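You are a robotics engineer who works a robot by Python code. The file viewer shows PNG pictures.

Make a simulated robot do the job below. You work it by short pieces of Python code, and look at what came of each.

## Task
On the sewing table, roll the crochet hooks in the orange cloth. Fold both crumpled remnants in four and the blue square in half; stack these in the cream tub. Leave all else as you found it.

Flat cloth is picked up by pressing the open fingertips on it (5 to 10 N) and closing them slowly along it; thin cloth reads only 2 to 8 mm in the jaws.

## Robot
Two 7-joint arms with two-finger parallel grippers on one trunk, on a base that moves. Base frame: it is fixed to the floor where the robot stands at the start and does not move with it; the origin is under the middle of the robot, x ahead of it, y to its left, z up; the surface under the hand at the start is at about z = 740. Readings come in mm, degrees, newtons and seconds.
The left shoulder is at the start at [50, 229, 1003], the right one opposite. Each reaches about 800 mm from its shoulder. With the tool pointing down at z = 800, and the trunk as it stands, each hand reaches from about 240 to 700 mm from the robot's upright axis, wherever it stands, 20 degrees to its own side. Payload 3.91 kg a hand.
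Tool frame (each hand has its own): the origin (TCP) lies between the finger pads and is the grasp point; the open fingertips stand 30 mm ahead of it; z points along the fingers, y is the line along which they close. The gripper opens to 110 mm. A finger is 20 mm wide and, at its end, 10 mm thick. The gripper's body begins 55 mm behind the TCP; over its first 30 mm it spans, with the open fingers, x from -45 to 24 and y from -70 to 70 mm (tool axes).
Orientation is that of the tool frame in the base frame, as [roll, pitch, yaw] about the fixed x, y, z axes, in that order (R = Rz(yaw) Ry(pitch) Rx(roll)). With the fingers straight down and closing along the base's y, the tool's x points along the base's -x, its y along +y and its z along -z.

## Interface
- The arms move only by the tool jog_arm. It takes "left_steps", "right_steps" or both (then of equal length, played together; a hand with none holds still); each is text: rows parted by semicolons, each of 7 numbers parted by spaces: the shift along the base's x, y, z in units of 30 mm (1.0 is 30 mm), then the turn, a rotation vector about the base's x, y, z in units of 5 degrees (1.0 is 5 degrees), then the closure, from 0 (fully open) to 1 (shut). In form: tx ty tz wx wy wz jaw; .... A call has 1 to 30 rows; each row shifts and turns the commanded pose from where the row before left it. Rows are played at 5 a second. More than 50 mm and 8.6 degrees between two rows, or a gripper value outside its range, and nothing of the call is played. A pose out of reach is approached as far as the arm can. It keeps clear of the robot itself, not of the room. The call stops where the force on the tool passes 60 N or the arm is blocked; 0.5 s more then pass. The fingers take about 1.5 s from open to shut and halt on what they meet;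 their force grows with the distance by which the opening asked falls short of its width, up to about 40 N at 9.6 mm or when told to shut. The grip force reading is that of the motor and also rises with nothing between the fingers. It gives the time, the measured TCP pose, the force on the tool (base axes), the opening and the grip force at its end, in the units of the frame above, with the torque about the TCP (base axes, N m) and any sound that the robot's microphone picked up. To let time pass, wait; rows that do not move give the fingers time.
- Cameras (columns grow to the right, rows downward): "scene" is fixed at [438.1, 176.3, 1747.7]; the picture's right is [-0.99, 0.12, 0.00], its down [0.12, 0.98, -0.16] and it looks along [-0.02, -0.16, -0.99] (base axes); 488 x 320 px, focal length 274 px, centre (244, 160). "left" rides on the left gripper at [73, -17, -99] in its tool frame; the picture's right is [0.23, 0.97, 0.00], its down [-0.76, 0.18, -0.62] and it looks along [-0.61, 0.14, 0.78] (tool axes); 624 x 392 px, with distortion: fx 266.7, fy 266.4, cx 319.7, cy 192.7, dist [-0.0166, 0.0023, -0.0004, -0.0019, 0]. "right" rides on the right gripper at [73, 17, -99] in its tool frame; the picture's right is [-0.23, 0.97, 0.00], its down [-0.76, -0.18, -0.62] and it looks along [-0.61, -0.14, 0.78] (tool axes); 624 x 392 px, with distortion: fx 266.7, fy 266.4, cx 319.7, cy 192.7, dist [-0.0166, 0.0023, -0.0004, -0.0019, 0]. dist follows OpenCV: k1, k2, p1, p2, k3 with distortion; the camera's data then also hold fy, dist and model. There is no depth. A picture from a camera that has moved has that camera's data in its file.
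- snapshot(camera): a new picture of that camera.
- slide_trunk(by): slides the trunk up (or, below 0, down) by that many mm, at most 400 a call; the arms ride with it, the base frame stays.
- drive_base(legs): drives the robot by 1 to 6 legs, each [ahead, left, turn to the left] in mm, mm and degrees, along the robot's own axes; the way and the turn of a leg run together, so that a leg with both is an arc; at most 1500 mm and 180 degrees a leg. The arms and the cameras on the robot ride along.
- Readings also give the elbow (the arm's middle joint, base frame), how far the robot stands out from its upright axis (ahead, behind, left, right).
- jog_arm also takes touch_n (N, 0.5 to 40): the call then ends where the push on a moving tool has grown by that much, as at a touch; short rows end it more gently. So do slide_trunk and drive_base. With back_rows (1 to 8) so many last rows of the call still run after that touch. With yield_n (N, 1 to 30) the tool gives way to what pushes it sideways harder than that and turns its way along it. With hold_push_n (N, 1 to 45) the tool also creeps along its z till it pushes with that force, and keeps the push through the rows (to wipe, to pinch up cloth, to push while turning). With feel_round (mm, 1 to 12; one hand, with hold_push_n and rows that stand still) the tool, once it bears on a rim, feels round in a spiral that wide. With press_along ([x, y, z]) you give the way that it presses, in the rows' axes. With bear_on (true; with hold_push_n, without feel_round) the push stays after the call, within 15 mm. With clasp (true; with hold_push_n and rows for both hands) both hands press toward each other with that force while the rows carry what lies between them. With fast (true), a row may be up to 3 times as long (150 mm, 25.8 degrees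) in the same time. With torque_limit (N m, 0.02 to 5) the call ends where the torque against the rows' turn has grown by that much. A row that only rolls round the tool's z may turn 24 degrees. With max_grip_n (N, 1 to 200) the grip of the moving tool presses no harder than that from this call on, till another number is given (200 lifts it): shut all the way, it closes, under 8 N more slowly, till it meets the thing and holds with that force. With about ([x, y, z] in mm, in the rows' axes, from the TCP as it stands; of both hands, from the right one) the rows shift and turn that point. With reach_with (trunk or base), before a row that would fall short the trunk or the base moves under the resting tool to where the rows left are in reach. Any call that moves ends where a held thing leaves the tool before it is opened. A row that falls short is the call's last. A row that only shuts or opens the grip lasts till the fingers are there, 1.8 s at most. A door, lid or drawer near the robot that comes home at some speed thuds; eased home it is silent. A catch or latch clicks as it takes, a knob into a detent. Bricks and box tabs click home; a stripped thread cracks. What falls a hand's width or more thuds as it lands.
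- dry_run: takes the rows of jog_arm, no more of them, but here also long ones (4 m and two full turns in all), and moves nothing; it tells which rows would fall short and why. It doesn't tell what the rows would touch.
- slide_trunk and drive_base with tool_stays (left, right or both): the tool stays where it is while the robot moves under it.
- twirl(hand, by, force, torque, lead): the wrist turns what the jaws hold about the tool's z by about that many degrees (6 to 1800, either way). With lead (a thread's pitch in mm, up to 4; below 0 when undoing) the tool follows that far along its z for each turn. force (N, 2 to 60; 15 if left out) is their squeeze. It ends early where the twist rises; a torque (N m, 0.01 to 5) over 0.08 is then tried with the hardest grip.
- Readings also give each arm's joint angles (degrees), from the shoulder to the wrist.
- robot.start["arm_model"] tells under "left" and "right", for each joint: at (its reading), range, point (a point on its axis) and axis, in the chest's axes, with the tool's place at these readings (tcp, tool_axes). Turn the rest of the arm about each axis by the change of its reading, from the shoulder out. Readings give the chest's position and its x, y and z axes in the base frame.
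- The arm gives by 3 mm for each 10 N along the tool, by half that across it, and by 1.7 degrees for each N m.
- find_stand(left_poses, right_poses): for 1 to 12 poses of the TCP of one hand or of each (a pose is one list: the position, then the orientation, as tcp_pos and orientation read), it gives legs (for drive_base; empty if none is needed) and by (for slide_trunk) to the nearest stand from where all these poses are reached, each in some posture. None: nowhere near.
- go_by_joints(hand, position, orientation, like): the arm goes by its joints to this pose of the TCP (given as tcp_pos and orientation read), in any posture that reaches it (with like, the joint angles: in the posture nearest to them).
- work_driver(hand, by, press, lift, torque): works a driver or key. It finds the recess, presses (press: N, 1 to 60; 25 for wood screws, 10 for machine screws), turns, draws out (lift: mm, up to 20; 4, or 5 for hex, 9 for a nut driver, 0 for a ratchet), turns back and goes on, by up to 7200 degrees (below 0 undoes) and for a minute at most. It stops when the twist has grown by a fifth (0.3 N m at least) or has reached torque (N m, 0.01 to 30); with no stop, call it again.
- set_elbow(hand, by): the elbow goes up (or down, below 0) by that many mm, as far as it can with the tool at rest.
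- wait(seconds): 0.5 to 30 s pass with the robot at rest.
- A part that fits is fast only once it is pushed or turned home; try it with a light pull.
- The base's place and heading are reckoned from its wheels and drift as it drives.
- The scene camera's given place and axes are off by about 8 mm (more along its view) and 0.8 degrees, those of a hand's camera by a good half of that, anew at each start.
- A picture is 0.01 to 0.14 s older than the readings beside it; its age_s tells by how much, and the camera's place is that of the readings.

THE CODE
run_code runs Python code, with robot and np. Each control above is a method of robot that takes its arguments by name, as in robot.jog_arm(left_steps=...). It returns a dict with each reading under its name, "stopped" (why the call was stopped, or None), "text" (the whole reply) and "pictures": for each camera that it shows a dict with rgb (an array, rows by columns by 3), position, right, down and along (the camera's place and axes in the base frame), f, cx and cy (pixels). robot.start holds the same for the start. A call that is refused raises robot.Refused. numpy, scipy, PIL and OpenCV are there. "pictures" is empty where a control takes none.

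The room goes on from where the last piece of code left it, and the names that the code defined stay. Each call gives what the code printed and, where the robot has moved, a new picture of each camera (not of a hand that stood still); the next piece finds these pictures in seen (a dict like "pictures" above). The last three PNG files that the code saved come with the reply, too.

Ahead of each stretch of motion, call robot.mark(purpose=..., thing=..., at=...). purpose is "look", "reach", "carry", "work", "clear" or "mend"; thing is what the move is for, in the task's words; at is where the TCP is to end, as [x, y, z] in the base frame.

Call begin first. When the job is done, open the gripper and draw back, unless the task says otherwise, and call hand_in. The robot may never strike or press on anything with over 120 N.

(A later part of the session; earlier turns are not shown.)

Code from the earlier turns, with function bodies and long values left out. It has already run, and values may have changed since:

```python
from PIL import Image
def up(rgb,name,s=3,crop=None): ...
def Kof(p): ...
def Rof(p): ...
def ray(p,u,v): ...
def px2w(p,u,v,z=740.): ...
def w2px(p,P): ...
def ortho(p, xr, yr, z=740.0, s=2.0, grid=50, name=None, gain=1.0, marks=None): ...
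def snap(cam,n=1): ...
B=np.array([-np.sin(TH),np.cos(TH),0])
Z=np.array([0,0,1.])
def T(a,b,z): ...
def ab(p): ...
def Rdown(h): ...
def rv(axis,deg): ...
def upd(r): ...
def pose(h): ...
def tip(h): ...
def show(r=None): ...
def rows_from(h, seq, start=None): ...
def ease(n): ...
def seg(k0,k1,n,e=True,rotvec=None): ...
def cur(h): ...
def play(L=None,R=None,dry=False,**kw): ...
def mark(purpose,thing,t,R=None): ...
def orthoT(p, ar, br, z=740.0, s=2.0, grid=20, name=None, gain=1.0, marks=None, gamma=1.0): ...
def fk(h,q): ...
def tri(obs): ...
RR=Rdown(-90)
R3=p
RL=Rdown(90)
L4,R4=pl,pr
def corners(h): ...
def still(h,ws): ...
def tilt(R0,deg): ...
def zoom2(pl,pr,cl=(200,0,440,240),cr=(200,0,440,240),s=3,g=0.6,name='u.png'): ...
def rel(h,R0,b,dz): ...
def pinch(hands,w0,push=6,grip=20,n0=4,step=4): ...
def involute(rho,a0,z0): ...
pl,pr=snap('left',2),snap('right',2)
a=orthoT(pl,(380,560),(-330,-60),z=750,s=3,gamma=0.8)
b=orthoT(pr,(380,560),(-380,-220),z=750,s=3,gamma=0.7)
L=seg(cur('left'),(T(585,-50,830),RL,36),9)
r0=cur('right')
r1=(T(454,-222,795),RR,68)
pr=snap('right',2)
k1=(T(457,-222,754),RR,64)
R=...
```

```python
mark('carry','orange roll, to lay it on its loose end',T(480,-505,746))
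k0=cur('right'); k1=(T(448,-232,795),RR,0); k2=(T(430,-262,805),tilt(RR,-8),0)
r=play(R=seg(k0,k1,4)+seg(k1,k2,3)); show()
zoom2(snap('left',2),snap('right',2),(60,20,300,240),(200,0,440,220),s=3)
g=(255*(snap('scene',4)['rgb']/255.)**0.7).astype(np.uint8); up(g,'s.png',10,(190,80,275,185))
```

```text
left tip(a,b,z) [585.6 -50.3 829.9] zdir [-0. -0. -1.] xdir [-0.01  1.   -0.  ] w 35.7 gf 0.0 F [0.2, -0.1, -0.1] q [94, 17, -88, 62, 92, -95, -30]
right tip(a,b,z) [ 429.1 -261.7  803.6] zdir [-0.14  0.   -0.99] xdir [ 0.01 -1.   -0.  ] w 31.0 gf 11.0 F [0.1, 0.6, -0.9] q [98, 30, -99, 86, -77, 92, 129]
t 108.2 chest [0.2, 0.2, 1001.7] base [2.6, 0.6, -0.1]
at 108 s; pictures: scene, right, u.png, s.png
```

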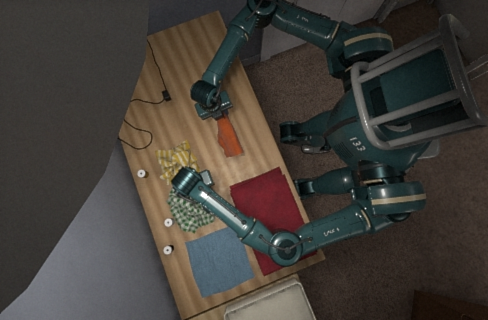

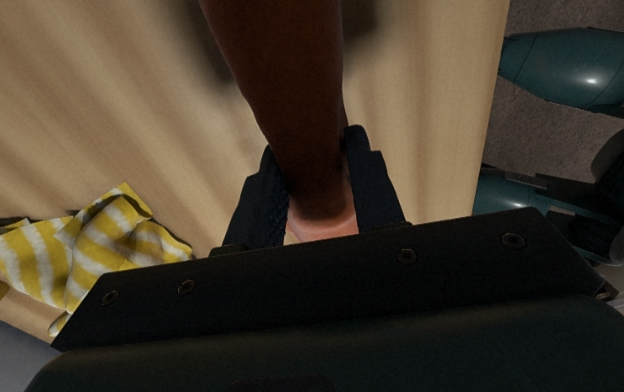

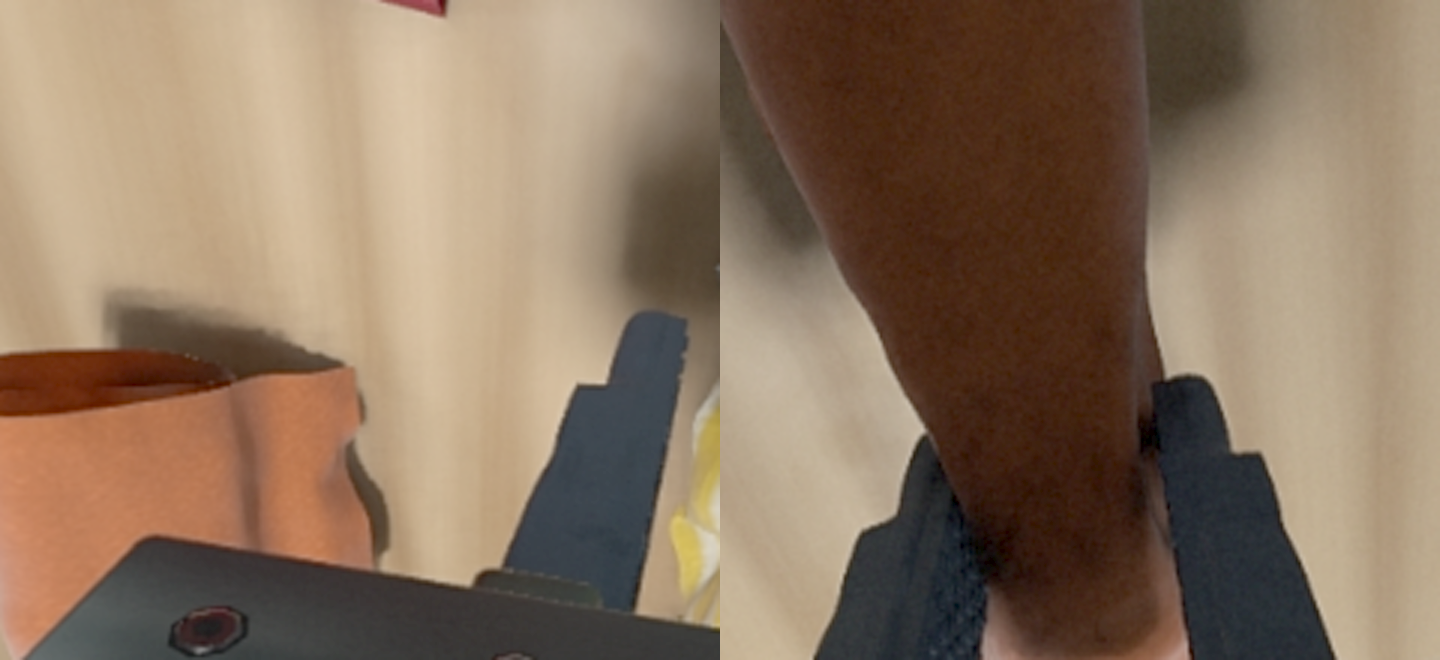

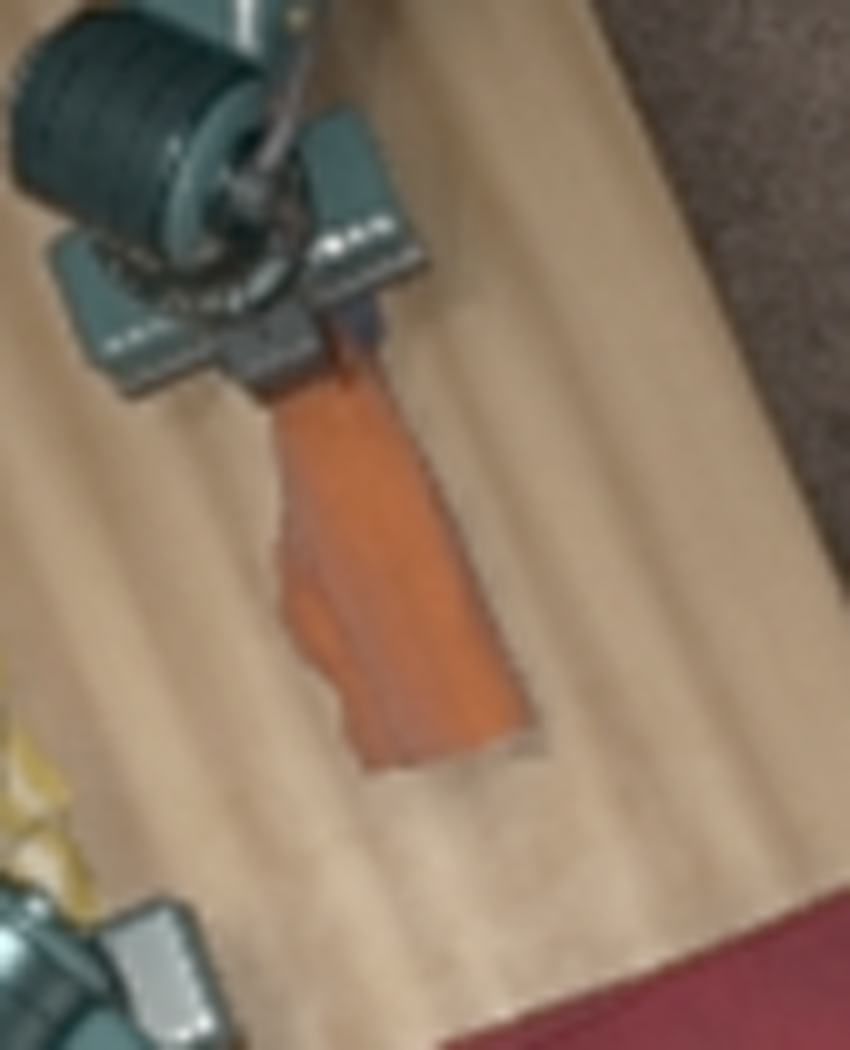

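```python
bR=-505
k0=cur('right'); k1=(T(335,bR,812),tilt(RR,-25),0)
R=seg(k0,k1,9)
for a,z,t in [(336,798,-25),(343,786,-25),(354,776,-25),(368,768,-24),(384,762,-22),(400,758,-19),(416,755,-15),(432,753,-10),(446,752,-5),(456,751,-1)]:
    R.append((T(a,bR,z),tilt(RR,t),0))
d=play(R=R,dry=True)
if 'every row' in d['text']:
    r=play(R=R); show()
    g=(255*(snap('scene',4)['rgb']/255.)**0.7).astype(np.uint8); up(g,'s.png',10,(160,20,260,130))
```

```text
every row is in reach
left tip(a,b,z) [585.  -50.2 829.9] zdir [-0.   -0.01 -1.  ] xdir [-0.01  1.   -0.01] w 35.7 gf 0.0 F [0.0, -0.2, -0.2] q [94, 17, -88, 62, 92, -95, -30]
right tip(a,b,z) [ 455.4 -505.2  755.5] zdir [-0.02 -0.01 -1.  ] xdir [-0.   -1.    0.01] w 30.7 gf 12.3 F [-3.2, -0.4, 9.5] q [95, 44, -105, 61, -82, 83, 91]
t 112.4 chest [-0.9, 0.3, 1001.8] base [2.6, 0.6, -0.1]
at 114 s; pictures: scene, right, s.png
```

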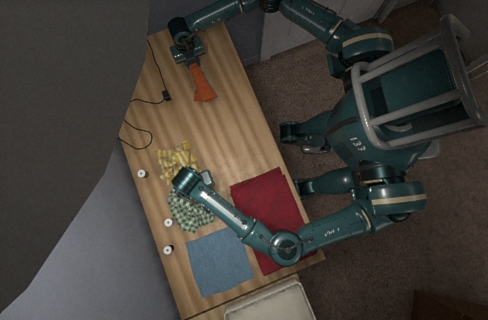

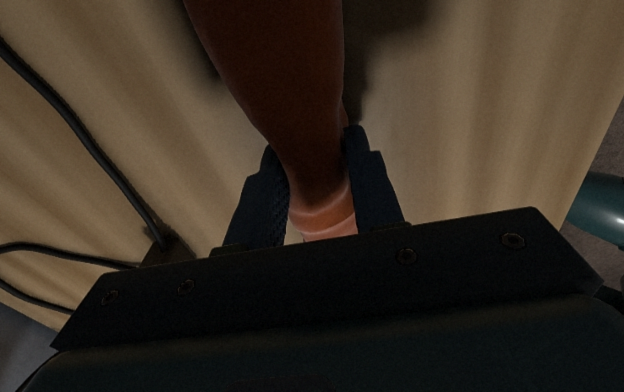

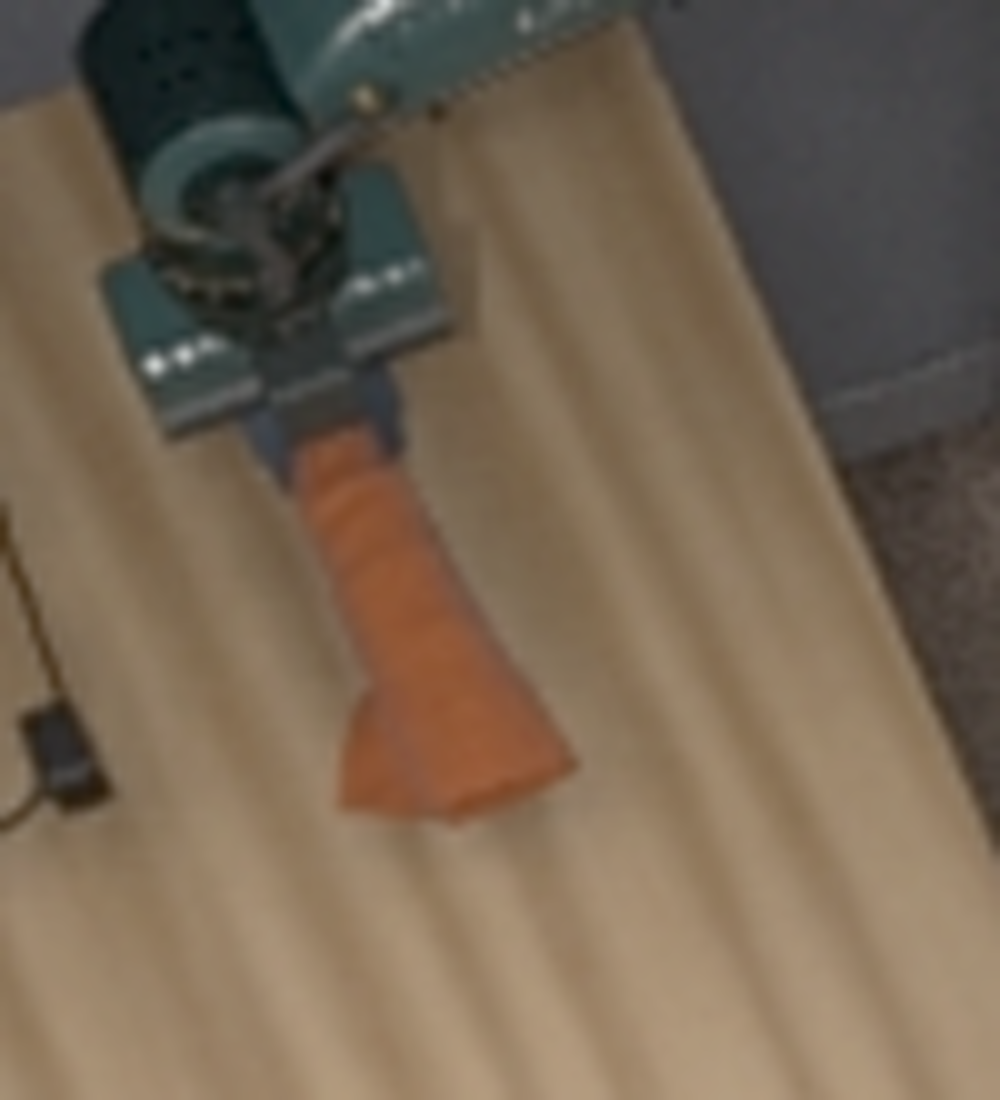

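```python
mark('mend','orange roll, loose left corner',T(470,bR,757))
k0=cur('right'); k1=(T(458,bR,790),tilt(RR,-5),0); k2=(T(420,bR,825),tilt(RR,-18),0); k3=(T(325,bR,825),tilt(RR,-32),0)
R=seg(k0,k1,2)+seg(k1,k2,2,e=False)+seg(k2,k3,4)
d=play(R=R,dry=True)
if 'every row' in d['text']:
    r=play(R=R); show()
    g=(255*(snap('scene',4)['rgb']/255.)**0.7).astype(np.uint8); up(g,'s.png',10,(170,10,270,120))
```

```text
every row is in reach
left tip(a,b,z) [585.6 -50.4 829.8] zdir [-0. -0. -1.] xdir [-0.01  1.   -0.  ] w 35.7 gf 0.1 F [0.4, -0.3, 0.3] q [94, 17, -88, 62, 92, -95, -30]
right tip(a,b,z) [ 325.2 -504.7  819.5] zdir [-0.53  0.   -0.85] xdir [-0. -1.  0.] w 30.2 gf 12.0 F [0.5, 0.7, -0.8] q [106, 46, -118, 68, -72, 112, 92]
t 116.6 chest [0.1, 0.1, 1001.3] base [2.6, 0.6, -0.1]
at 118 s; pictures: scene, right, s.png
```

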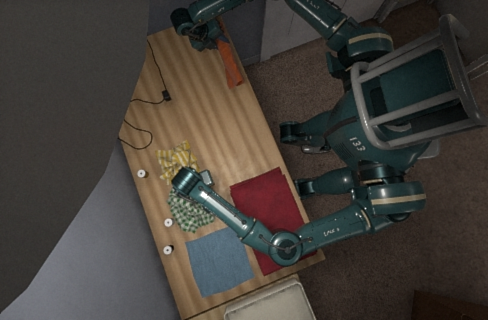

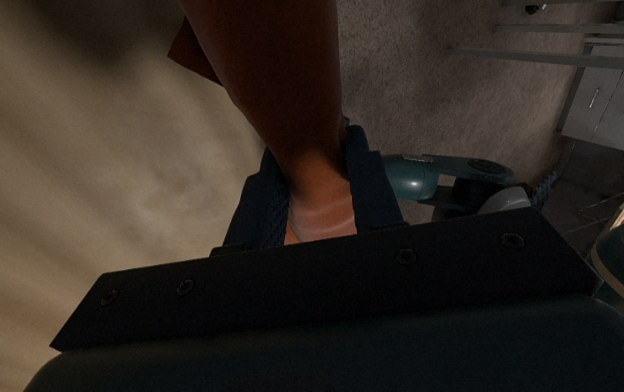

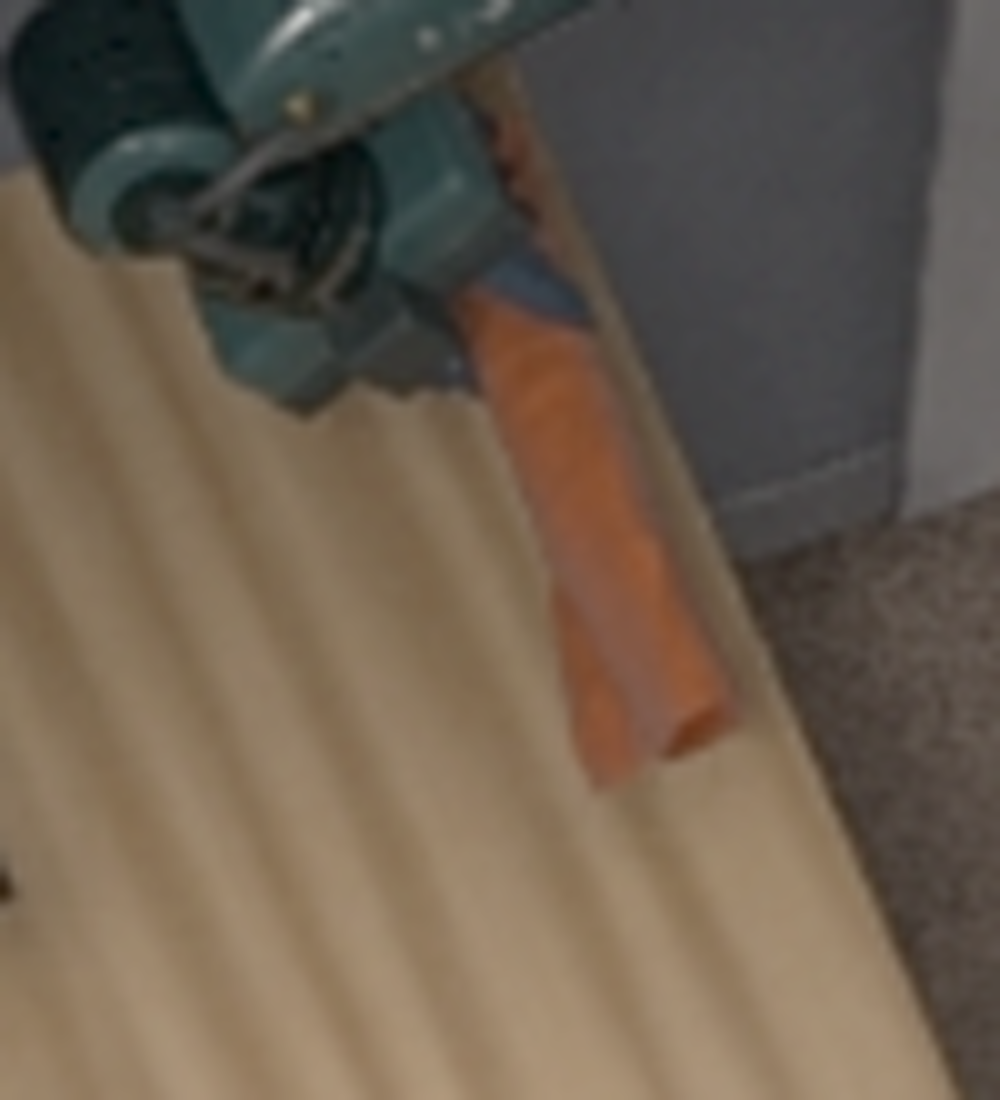

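```python
ps=snap('scene',4)
def px_at_b(p,u,v,b):
    d=ray(p,u,v); o=np.array(p['position'],float); return ab(o+d*(b-o@B)/(d@B))
for nm,uv in dict(front=(243,81.5),rear=(235.5,85.5),corner=(230,89)).items():
    print(nm,px_at_b(ps,*uv,-365).round(0))
pr=snap('right',2)
print('right corner',px_at_b(pr,168,55,-600).round(0))
print('table edge',[ab(px2w(pr,u,v,736.5)).round(0) for u,v in [(242,118),(222,85)]])
up((255*(pr['rgb']/255.)**0.5).astype(np.uint8),'u.png',2)
k0=cur('right'); k1=(T(240,bR,812),tilt(RR,-25),0); k2=(T(240,bR,770),tilt(RR,-22),0)
R=seg(k0,k1,4)+seg(k1,k2,3)
for a,z,t in [(250,769,-22),(265,768,-22),(282,767,-21),(300,765,-19),(320,763,-15),(345,761,-10),(370,759,-5),(392,758,-1),(405,757.5,0)]:
    R.append((T(a,bR,z),tilt(RR,t),0))
d=play(R=R,dry=True)
```

```text
front [ 303. -365.  790.]
rear [ 333. -365.  780.]
corner [ 356. -365.  768.]
right corner [ 394. -600. 1229.]
table edge [array([ 340., -513.,  736.]), array([ 343., -539.,  736.])]
every row is in reach
at 124 s; pictures: scene, u.png
```

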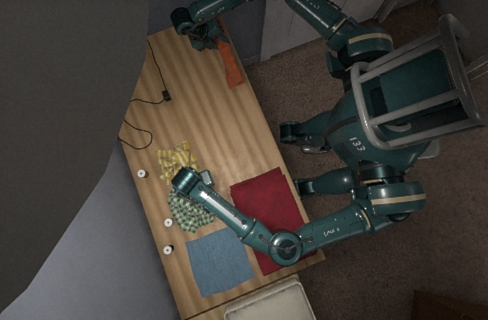

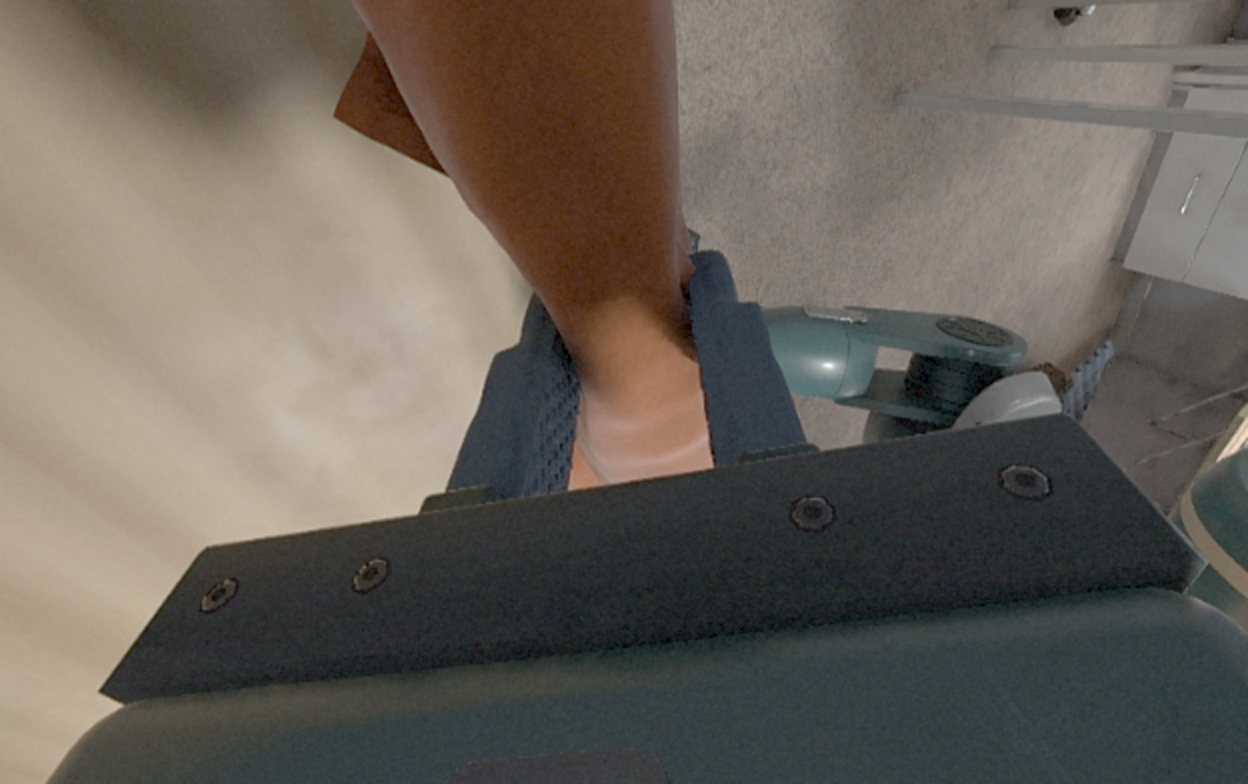

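```python
mark('work','orange roll, turn its end under',T(410,bR,757))
k0=cur('right'); k1=(T(238,bR,815),tilt(RR,-25),0); k2=(T(234,bR,775),tilt(RR,-24),0)
R=seg(k0,k1,4)+seg(k1,k2,3)
for a,z,t in [(246,775,-24),(262,775,-24),(280,775,-24),(298,773,-23),(318,770,-21),(338,766,-17),(358,763,-12),(378,760,-7),(396,758,-3),(410,757,0)]:
    R.append((T(a,bR,z),tilt(RR,t),0))
d=play(R=R,dry=True)
if 'every row' in d['text']:
    r=play(R=R); show()
    g=(255*(snap('scene',4)['rgb']/255.)**0.7).astype(np.uint8); up(g,'s.png',10,(160,10,260,120))
```

```text
every row is in reach
left tip(a,b,z) [585.5 -50.4 829.7] zdir [-0. -0. -1.] xdir [-0.01  1.   -0.  ] w 35.7 gf 0.0 F [0.1, 0.1, 0.4] q [94, 17, -88, 62, 92, -95, -30]
right tip(a,b,z) [ 409.8 -505.1  758.2] zdir [ 0.  0. -1.] xdir [-0. -1. -0.] w 29.9 gf 11.5 F [-0.3, -0.1, 1.0] q [101, 54, -112, 77, -80, 79, 96]
t 128.4 chest [-0.0, 0.1, 1000.8] base [2.6, 0.6, -0.1]
at 130 s; pictures: scene, right, s.png
```

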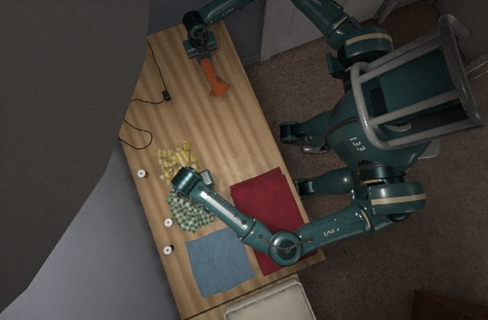

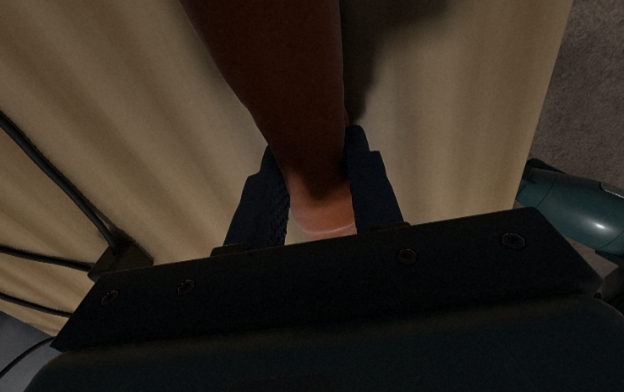

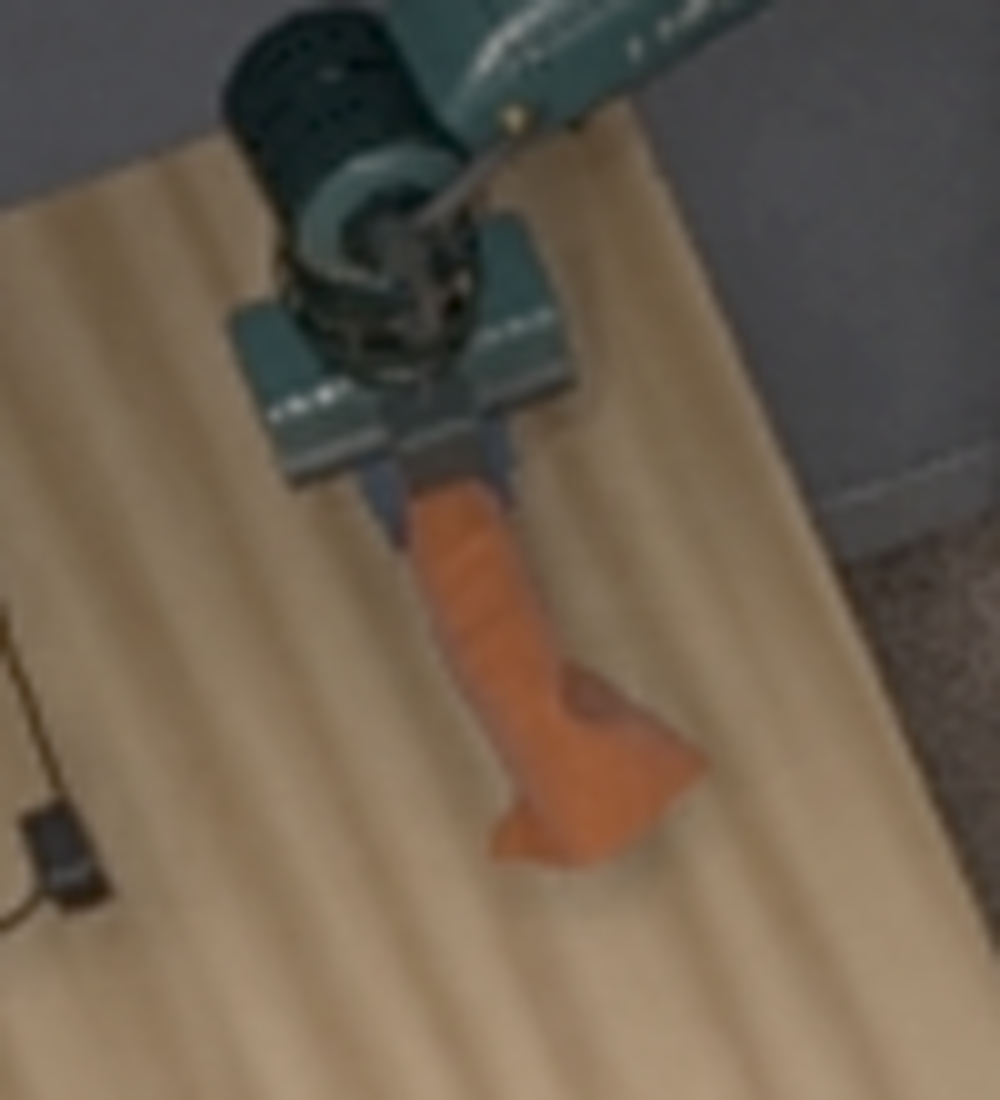

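```python
mark('clear','orange roll',T(405,-415,830))
k0=cur('right'); k0=(k0[0]-1*Z,RR,50); k1=(T(410,bR+3,805),RR,60); k2=(T(405,-415,830),RR,100)
r=play(R=[k0]+seg(k0,k1,3)+seg(k1,k2,4)); show()
pr=snap('right',3)
orthoT(pr,(300,500),(-540,-300),z=750,s=4,gamma=0.6,name='r.png');
orthoT(snap('scene',4),(280,520),(-660,-300),z=750,s=3,name='s.png',gamma=0.7);
```

```text
left tip(a,b,z) [585.6 -50.4 829.7] zdir [-0. -0. -1.] xdir [-0.01  1.   -0.  ] w 35.7 gf 0.1 F [0.1, 0.1, 0.4] q [94, 17, -88, 62, 92, -95, -30]
right tip(a,b,z) [ 405.3 -415.3  829.4] zdir [ 0.01 -0.   -1.  ] xdir [ 0. -1.  0.] w 100.0 gf 0.1 F [0.2, 0.0, -0.5] q [110, 51, -110, 91, -78, 86, 112]
t 132.1 chest [0.1, 0.1, 1001.4] base [2.6, 0.6, -0.1]
at 132 s; pictures: scene, right, r.png, s.png
```

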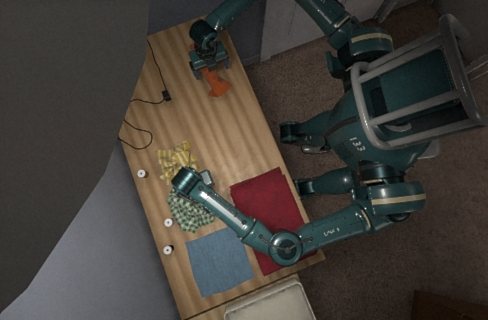

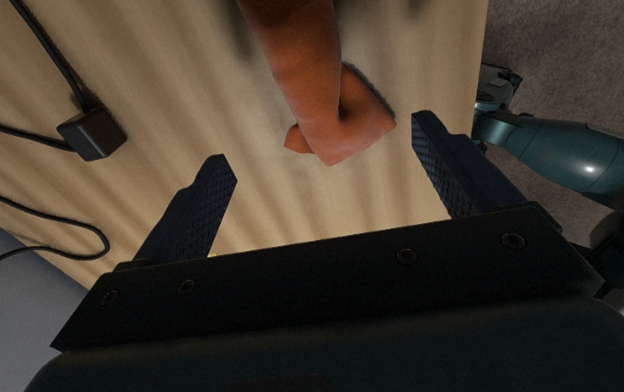

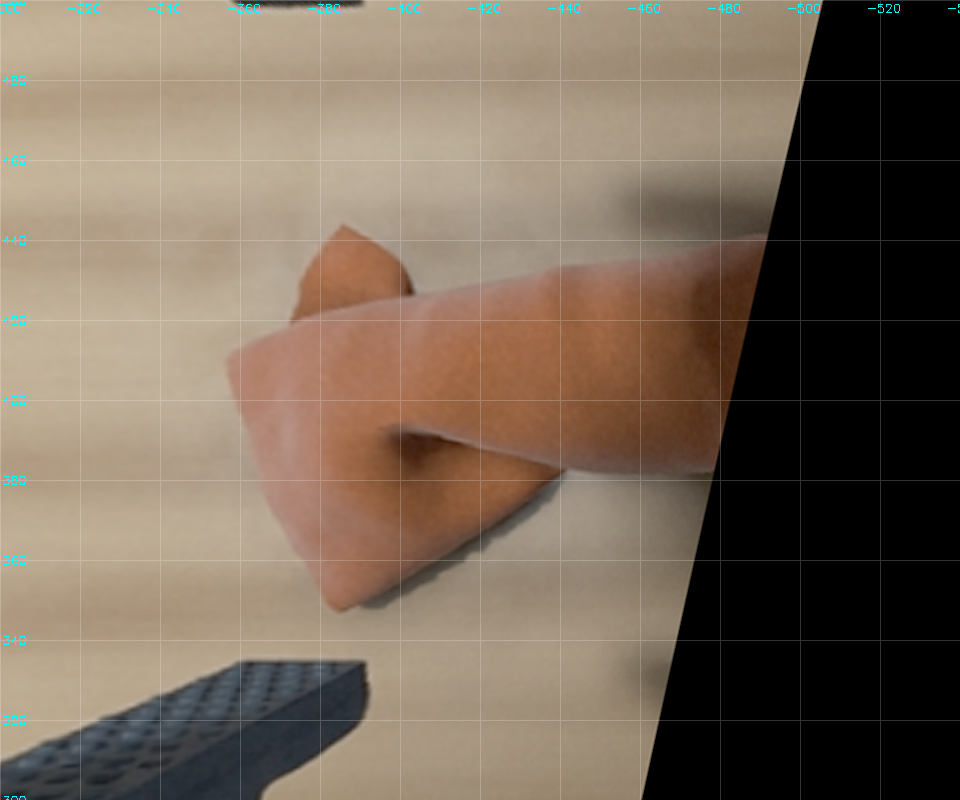

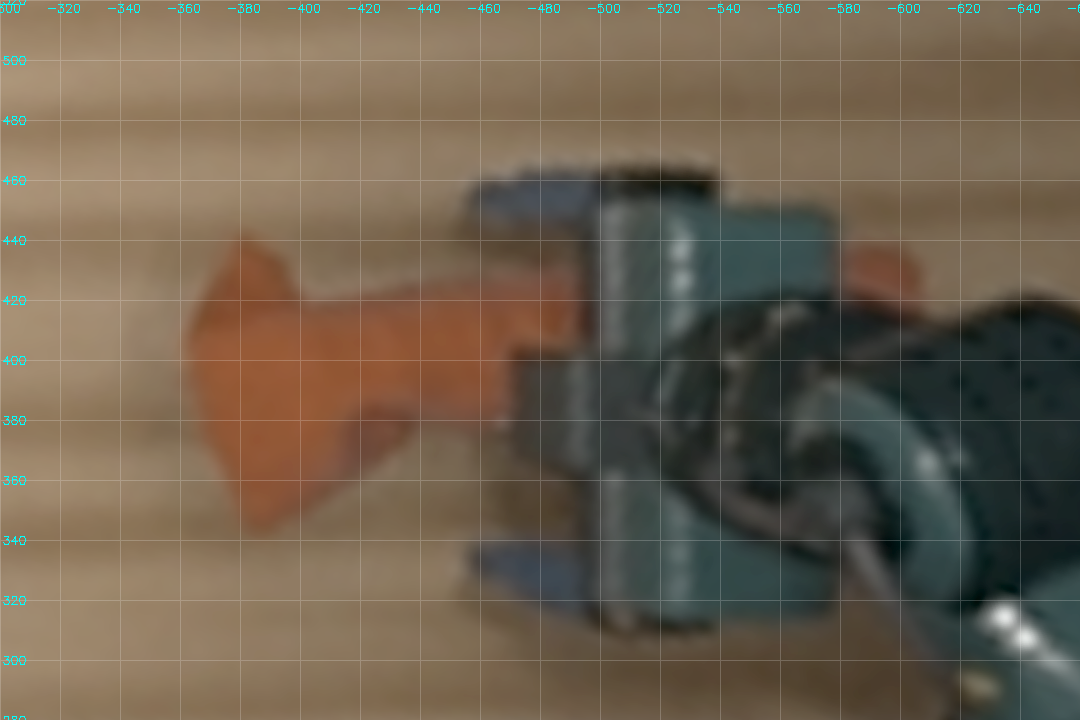

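```python
mark('mend','left end of the orange roll',T(407,-390,738))
k0=cur('right'); k1=(T(396,-390,775),RR,110); k2=(T(396,-390,738),RR,110)
R=seg(k0,k1,3)+seg(k1,k2,4)
for a,w in [(399,98),(402,86),(405,74),(407,62),(408,52),(409,43),(409,36)]:
    R.append((T(a,-390,737.8),RR,w))
r=play(R=R); show()
g=(255*(snap('scene',4)['rgb']/255.)**0.7).astype(np.uint8); up(g,'s.png',10,(160,10,260,120))
```

```text
left tip(a,b,z) [585.6 -50.4 829.7] zdir [-0. -0. -1.] xdir [-0.01  1.   -0.  ] w 35.7 gf 0.1 F [0.1, 0.1, 0.3] q [94, 17, -88, 62, 92, -95, -30]
right tip(a,b,z) [ 409.1 -390.   737.3] zdir [ 0.  0. -1.] xdir [ 0. -1.  0.] w 35.1 gf 0.5 F [-0.1, 0.2, -0.3] q [101, 48, -114, 92, -83, 74, 116]
t 138.8 chest [0.1, 0.1, 1001.7] base [2.6, 0.6, -0.1]
at 139 s; pictures: scene, right, s.png
```

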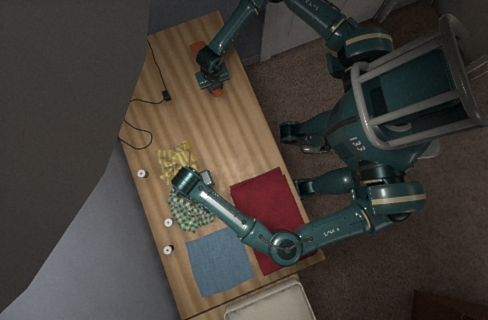

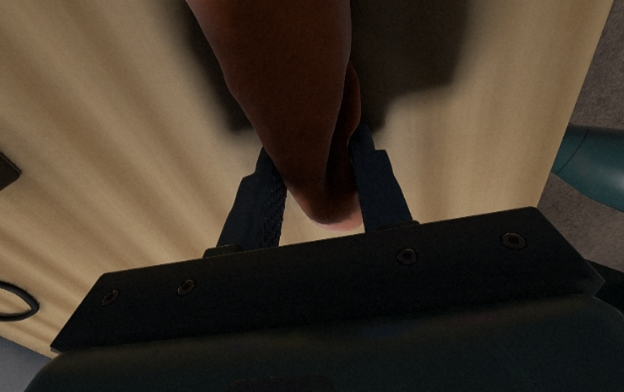

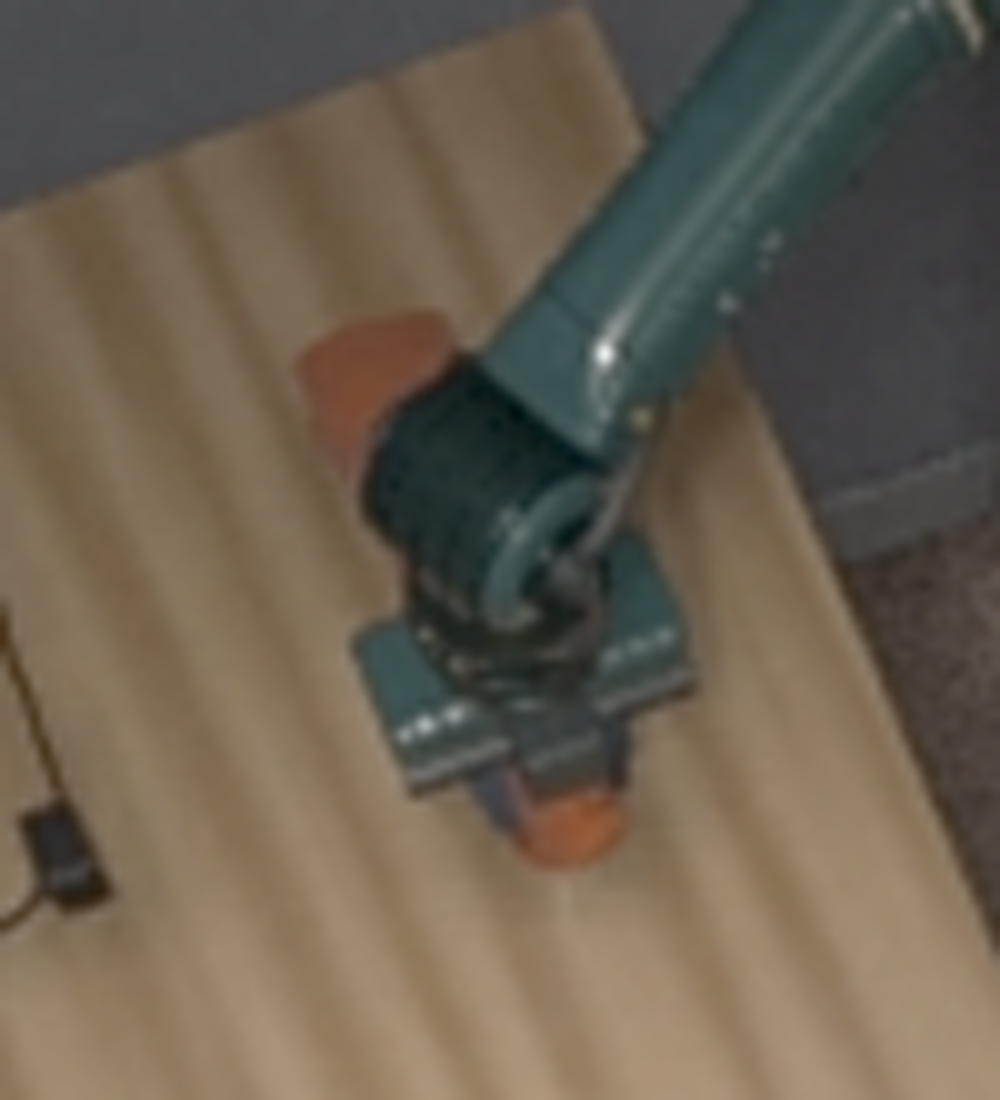

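```python
mark('reach','near corners of the yellow remnant',T(590,-235,738))
k0=cur('right'); k0=(k0[0]+2*Z,RR,56); k1=(T(410,-388,800),RR,60); k2=(T(565,-250,800),RR,60)
R=[k0]+seg(k0,k1,3)+seg(k1,k2,8)
l0=cur('left'); L=[l0]*4+seg(l0,(T(570,-95,800),RL,60),8)
d=play(L=L,R=R,dry=True)
r=play(L=L,R=R); show()
pl,pr=snap('left',2),snap('right',2); L5,R5=pl,pr
a=orthoT(pl,(540,760),(-220,0),z=739,s=3.5,gamma=0.9)
b=orthoT(pr,(540,760),(-330,-110),z=738,s=3.5,gamma=0.8)
Image.fromarray(np.hstack([a,b])).save('g.png')
g=(255*(snap('scene',4)['rgb']/255.)**0.7).astype(np.uint8); up(g,'s.png',10,(160,10,260,120))
```

```text
every row is in reach
left tip(a,b,z) [570.  -95.2 800.1] zdir [-0.01 -0.   -1.  ] xdir [ 0.  1. -0.] w 59.7 gf 0.0 F [0.1, -0.2, 0.3] q [92, 11, -90, 58, 92, -91, -28]
right tip(a,b,z) [ 564.6 -249.6  800.3] zdir [-0.   -0.01 -1.  ] xdir [-0.01 -1.    0.01] w 58.6 gf 0.0 F [0.0, 0.4, -0.5] q [98, 8, -107, 46, -73, 85, 111]
t 141.8 chest [0.1, 0.1, 1001.3] base [2.6, 0.6, -0.1]
at 142 s; pictures: scene, right, left, g.png, s.png
```

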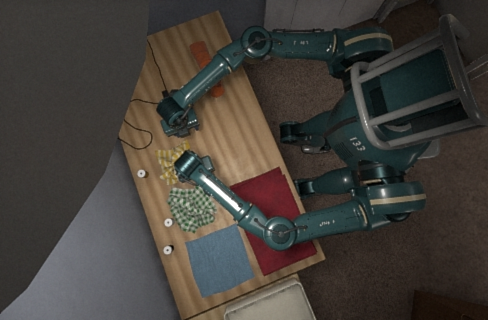

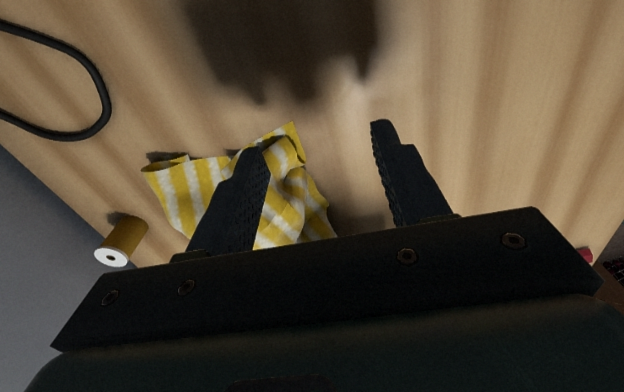

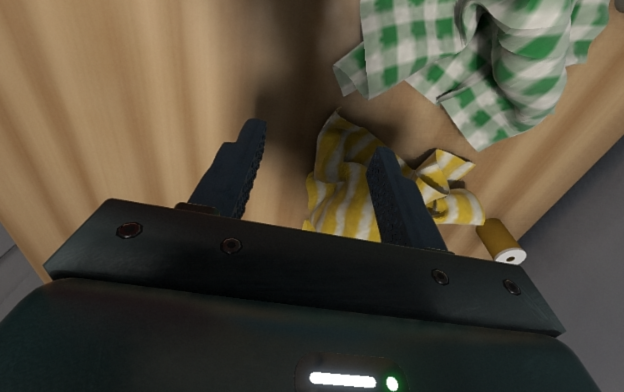

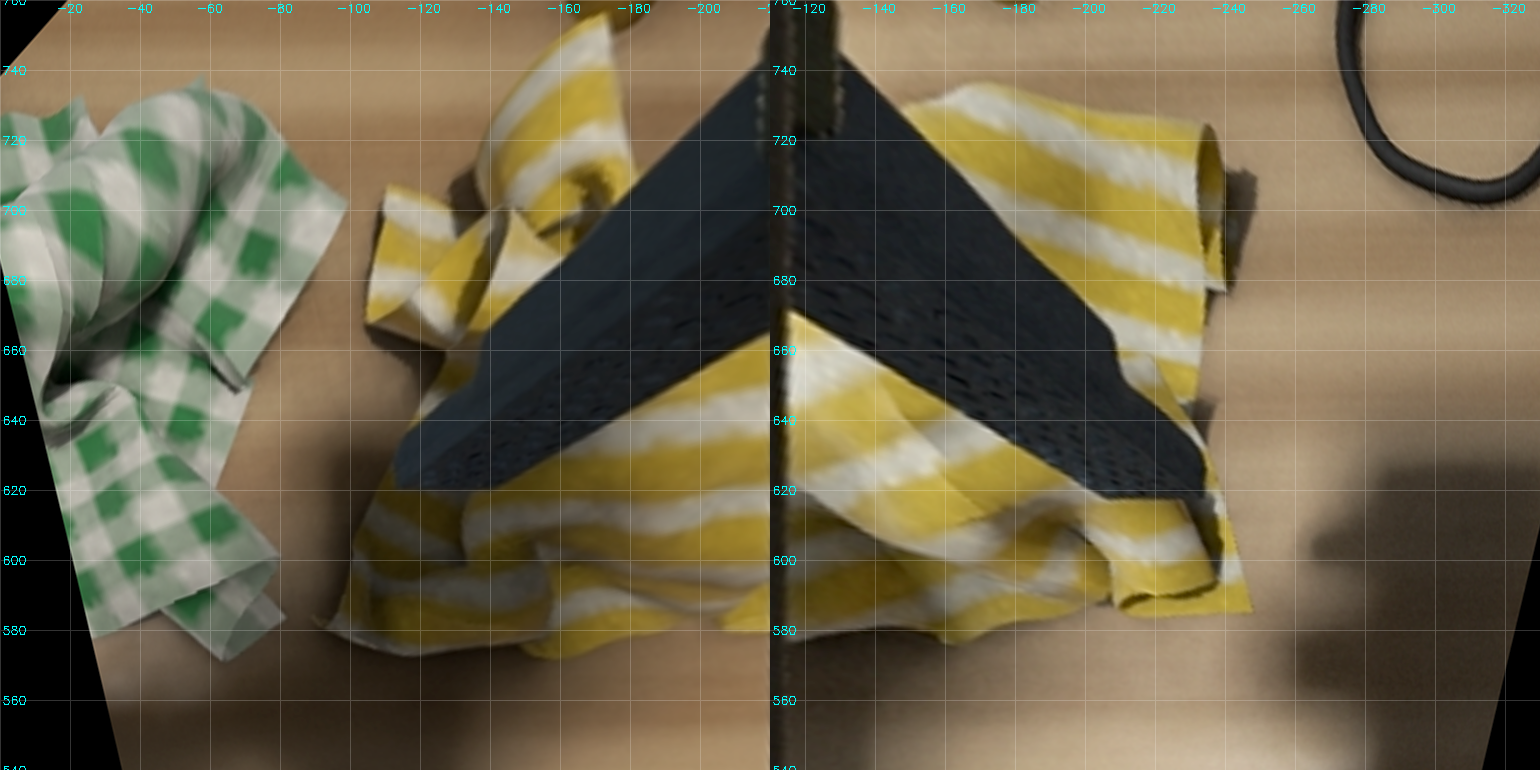

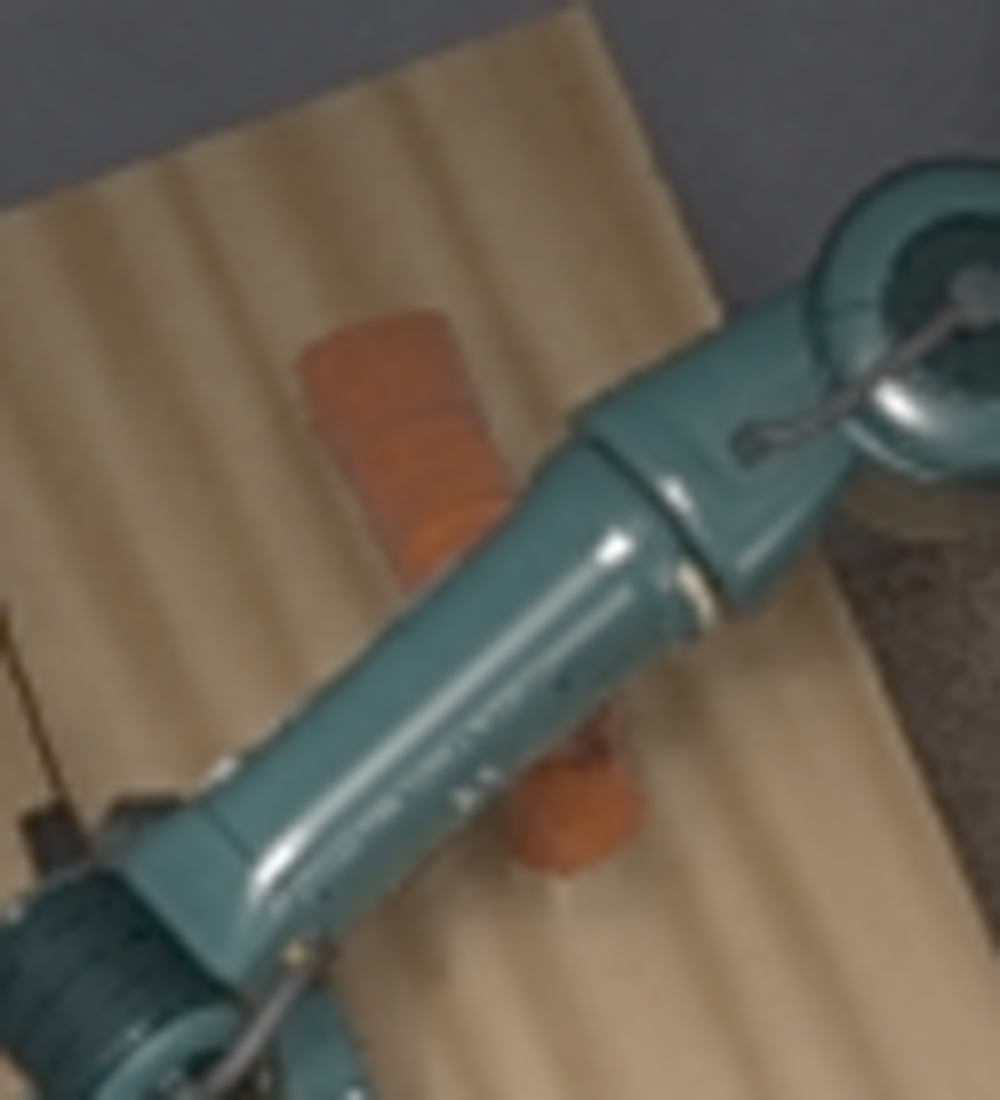

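```python
zoom2(L4,L5,(370,80,610,280),(280,80,520,280),s=3.5,g=0.9,name='u.png')
zoom2(R3,R5,(0,90,240,290),(120,90,360,290),s=3.5,g=0.8,name='v.png')
for nm,o in dict(lcorner=[(L4,426,103),(L5,337,108)],rcorner=[(R3,129,114),(R5,292,121)],farleft=[(L4,580,174),(L5,476,166)]).items():
    X,e=tri(o);print(nm,ab(X).round(1),e)
```

```text
lcorner [581.6 -90.7 738.5] [0.4 0.4]
rcorner [ 586.9 -244.7  730.8] [0.1 0.1]
farleft [ 709.9 -111.9  736.9] [1. 1.]
at 142 s; pictures: u.png, v.png
```

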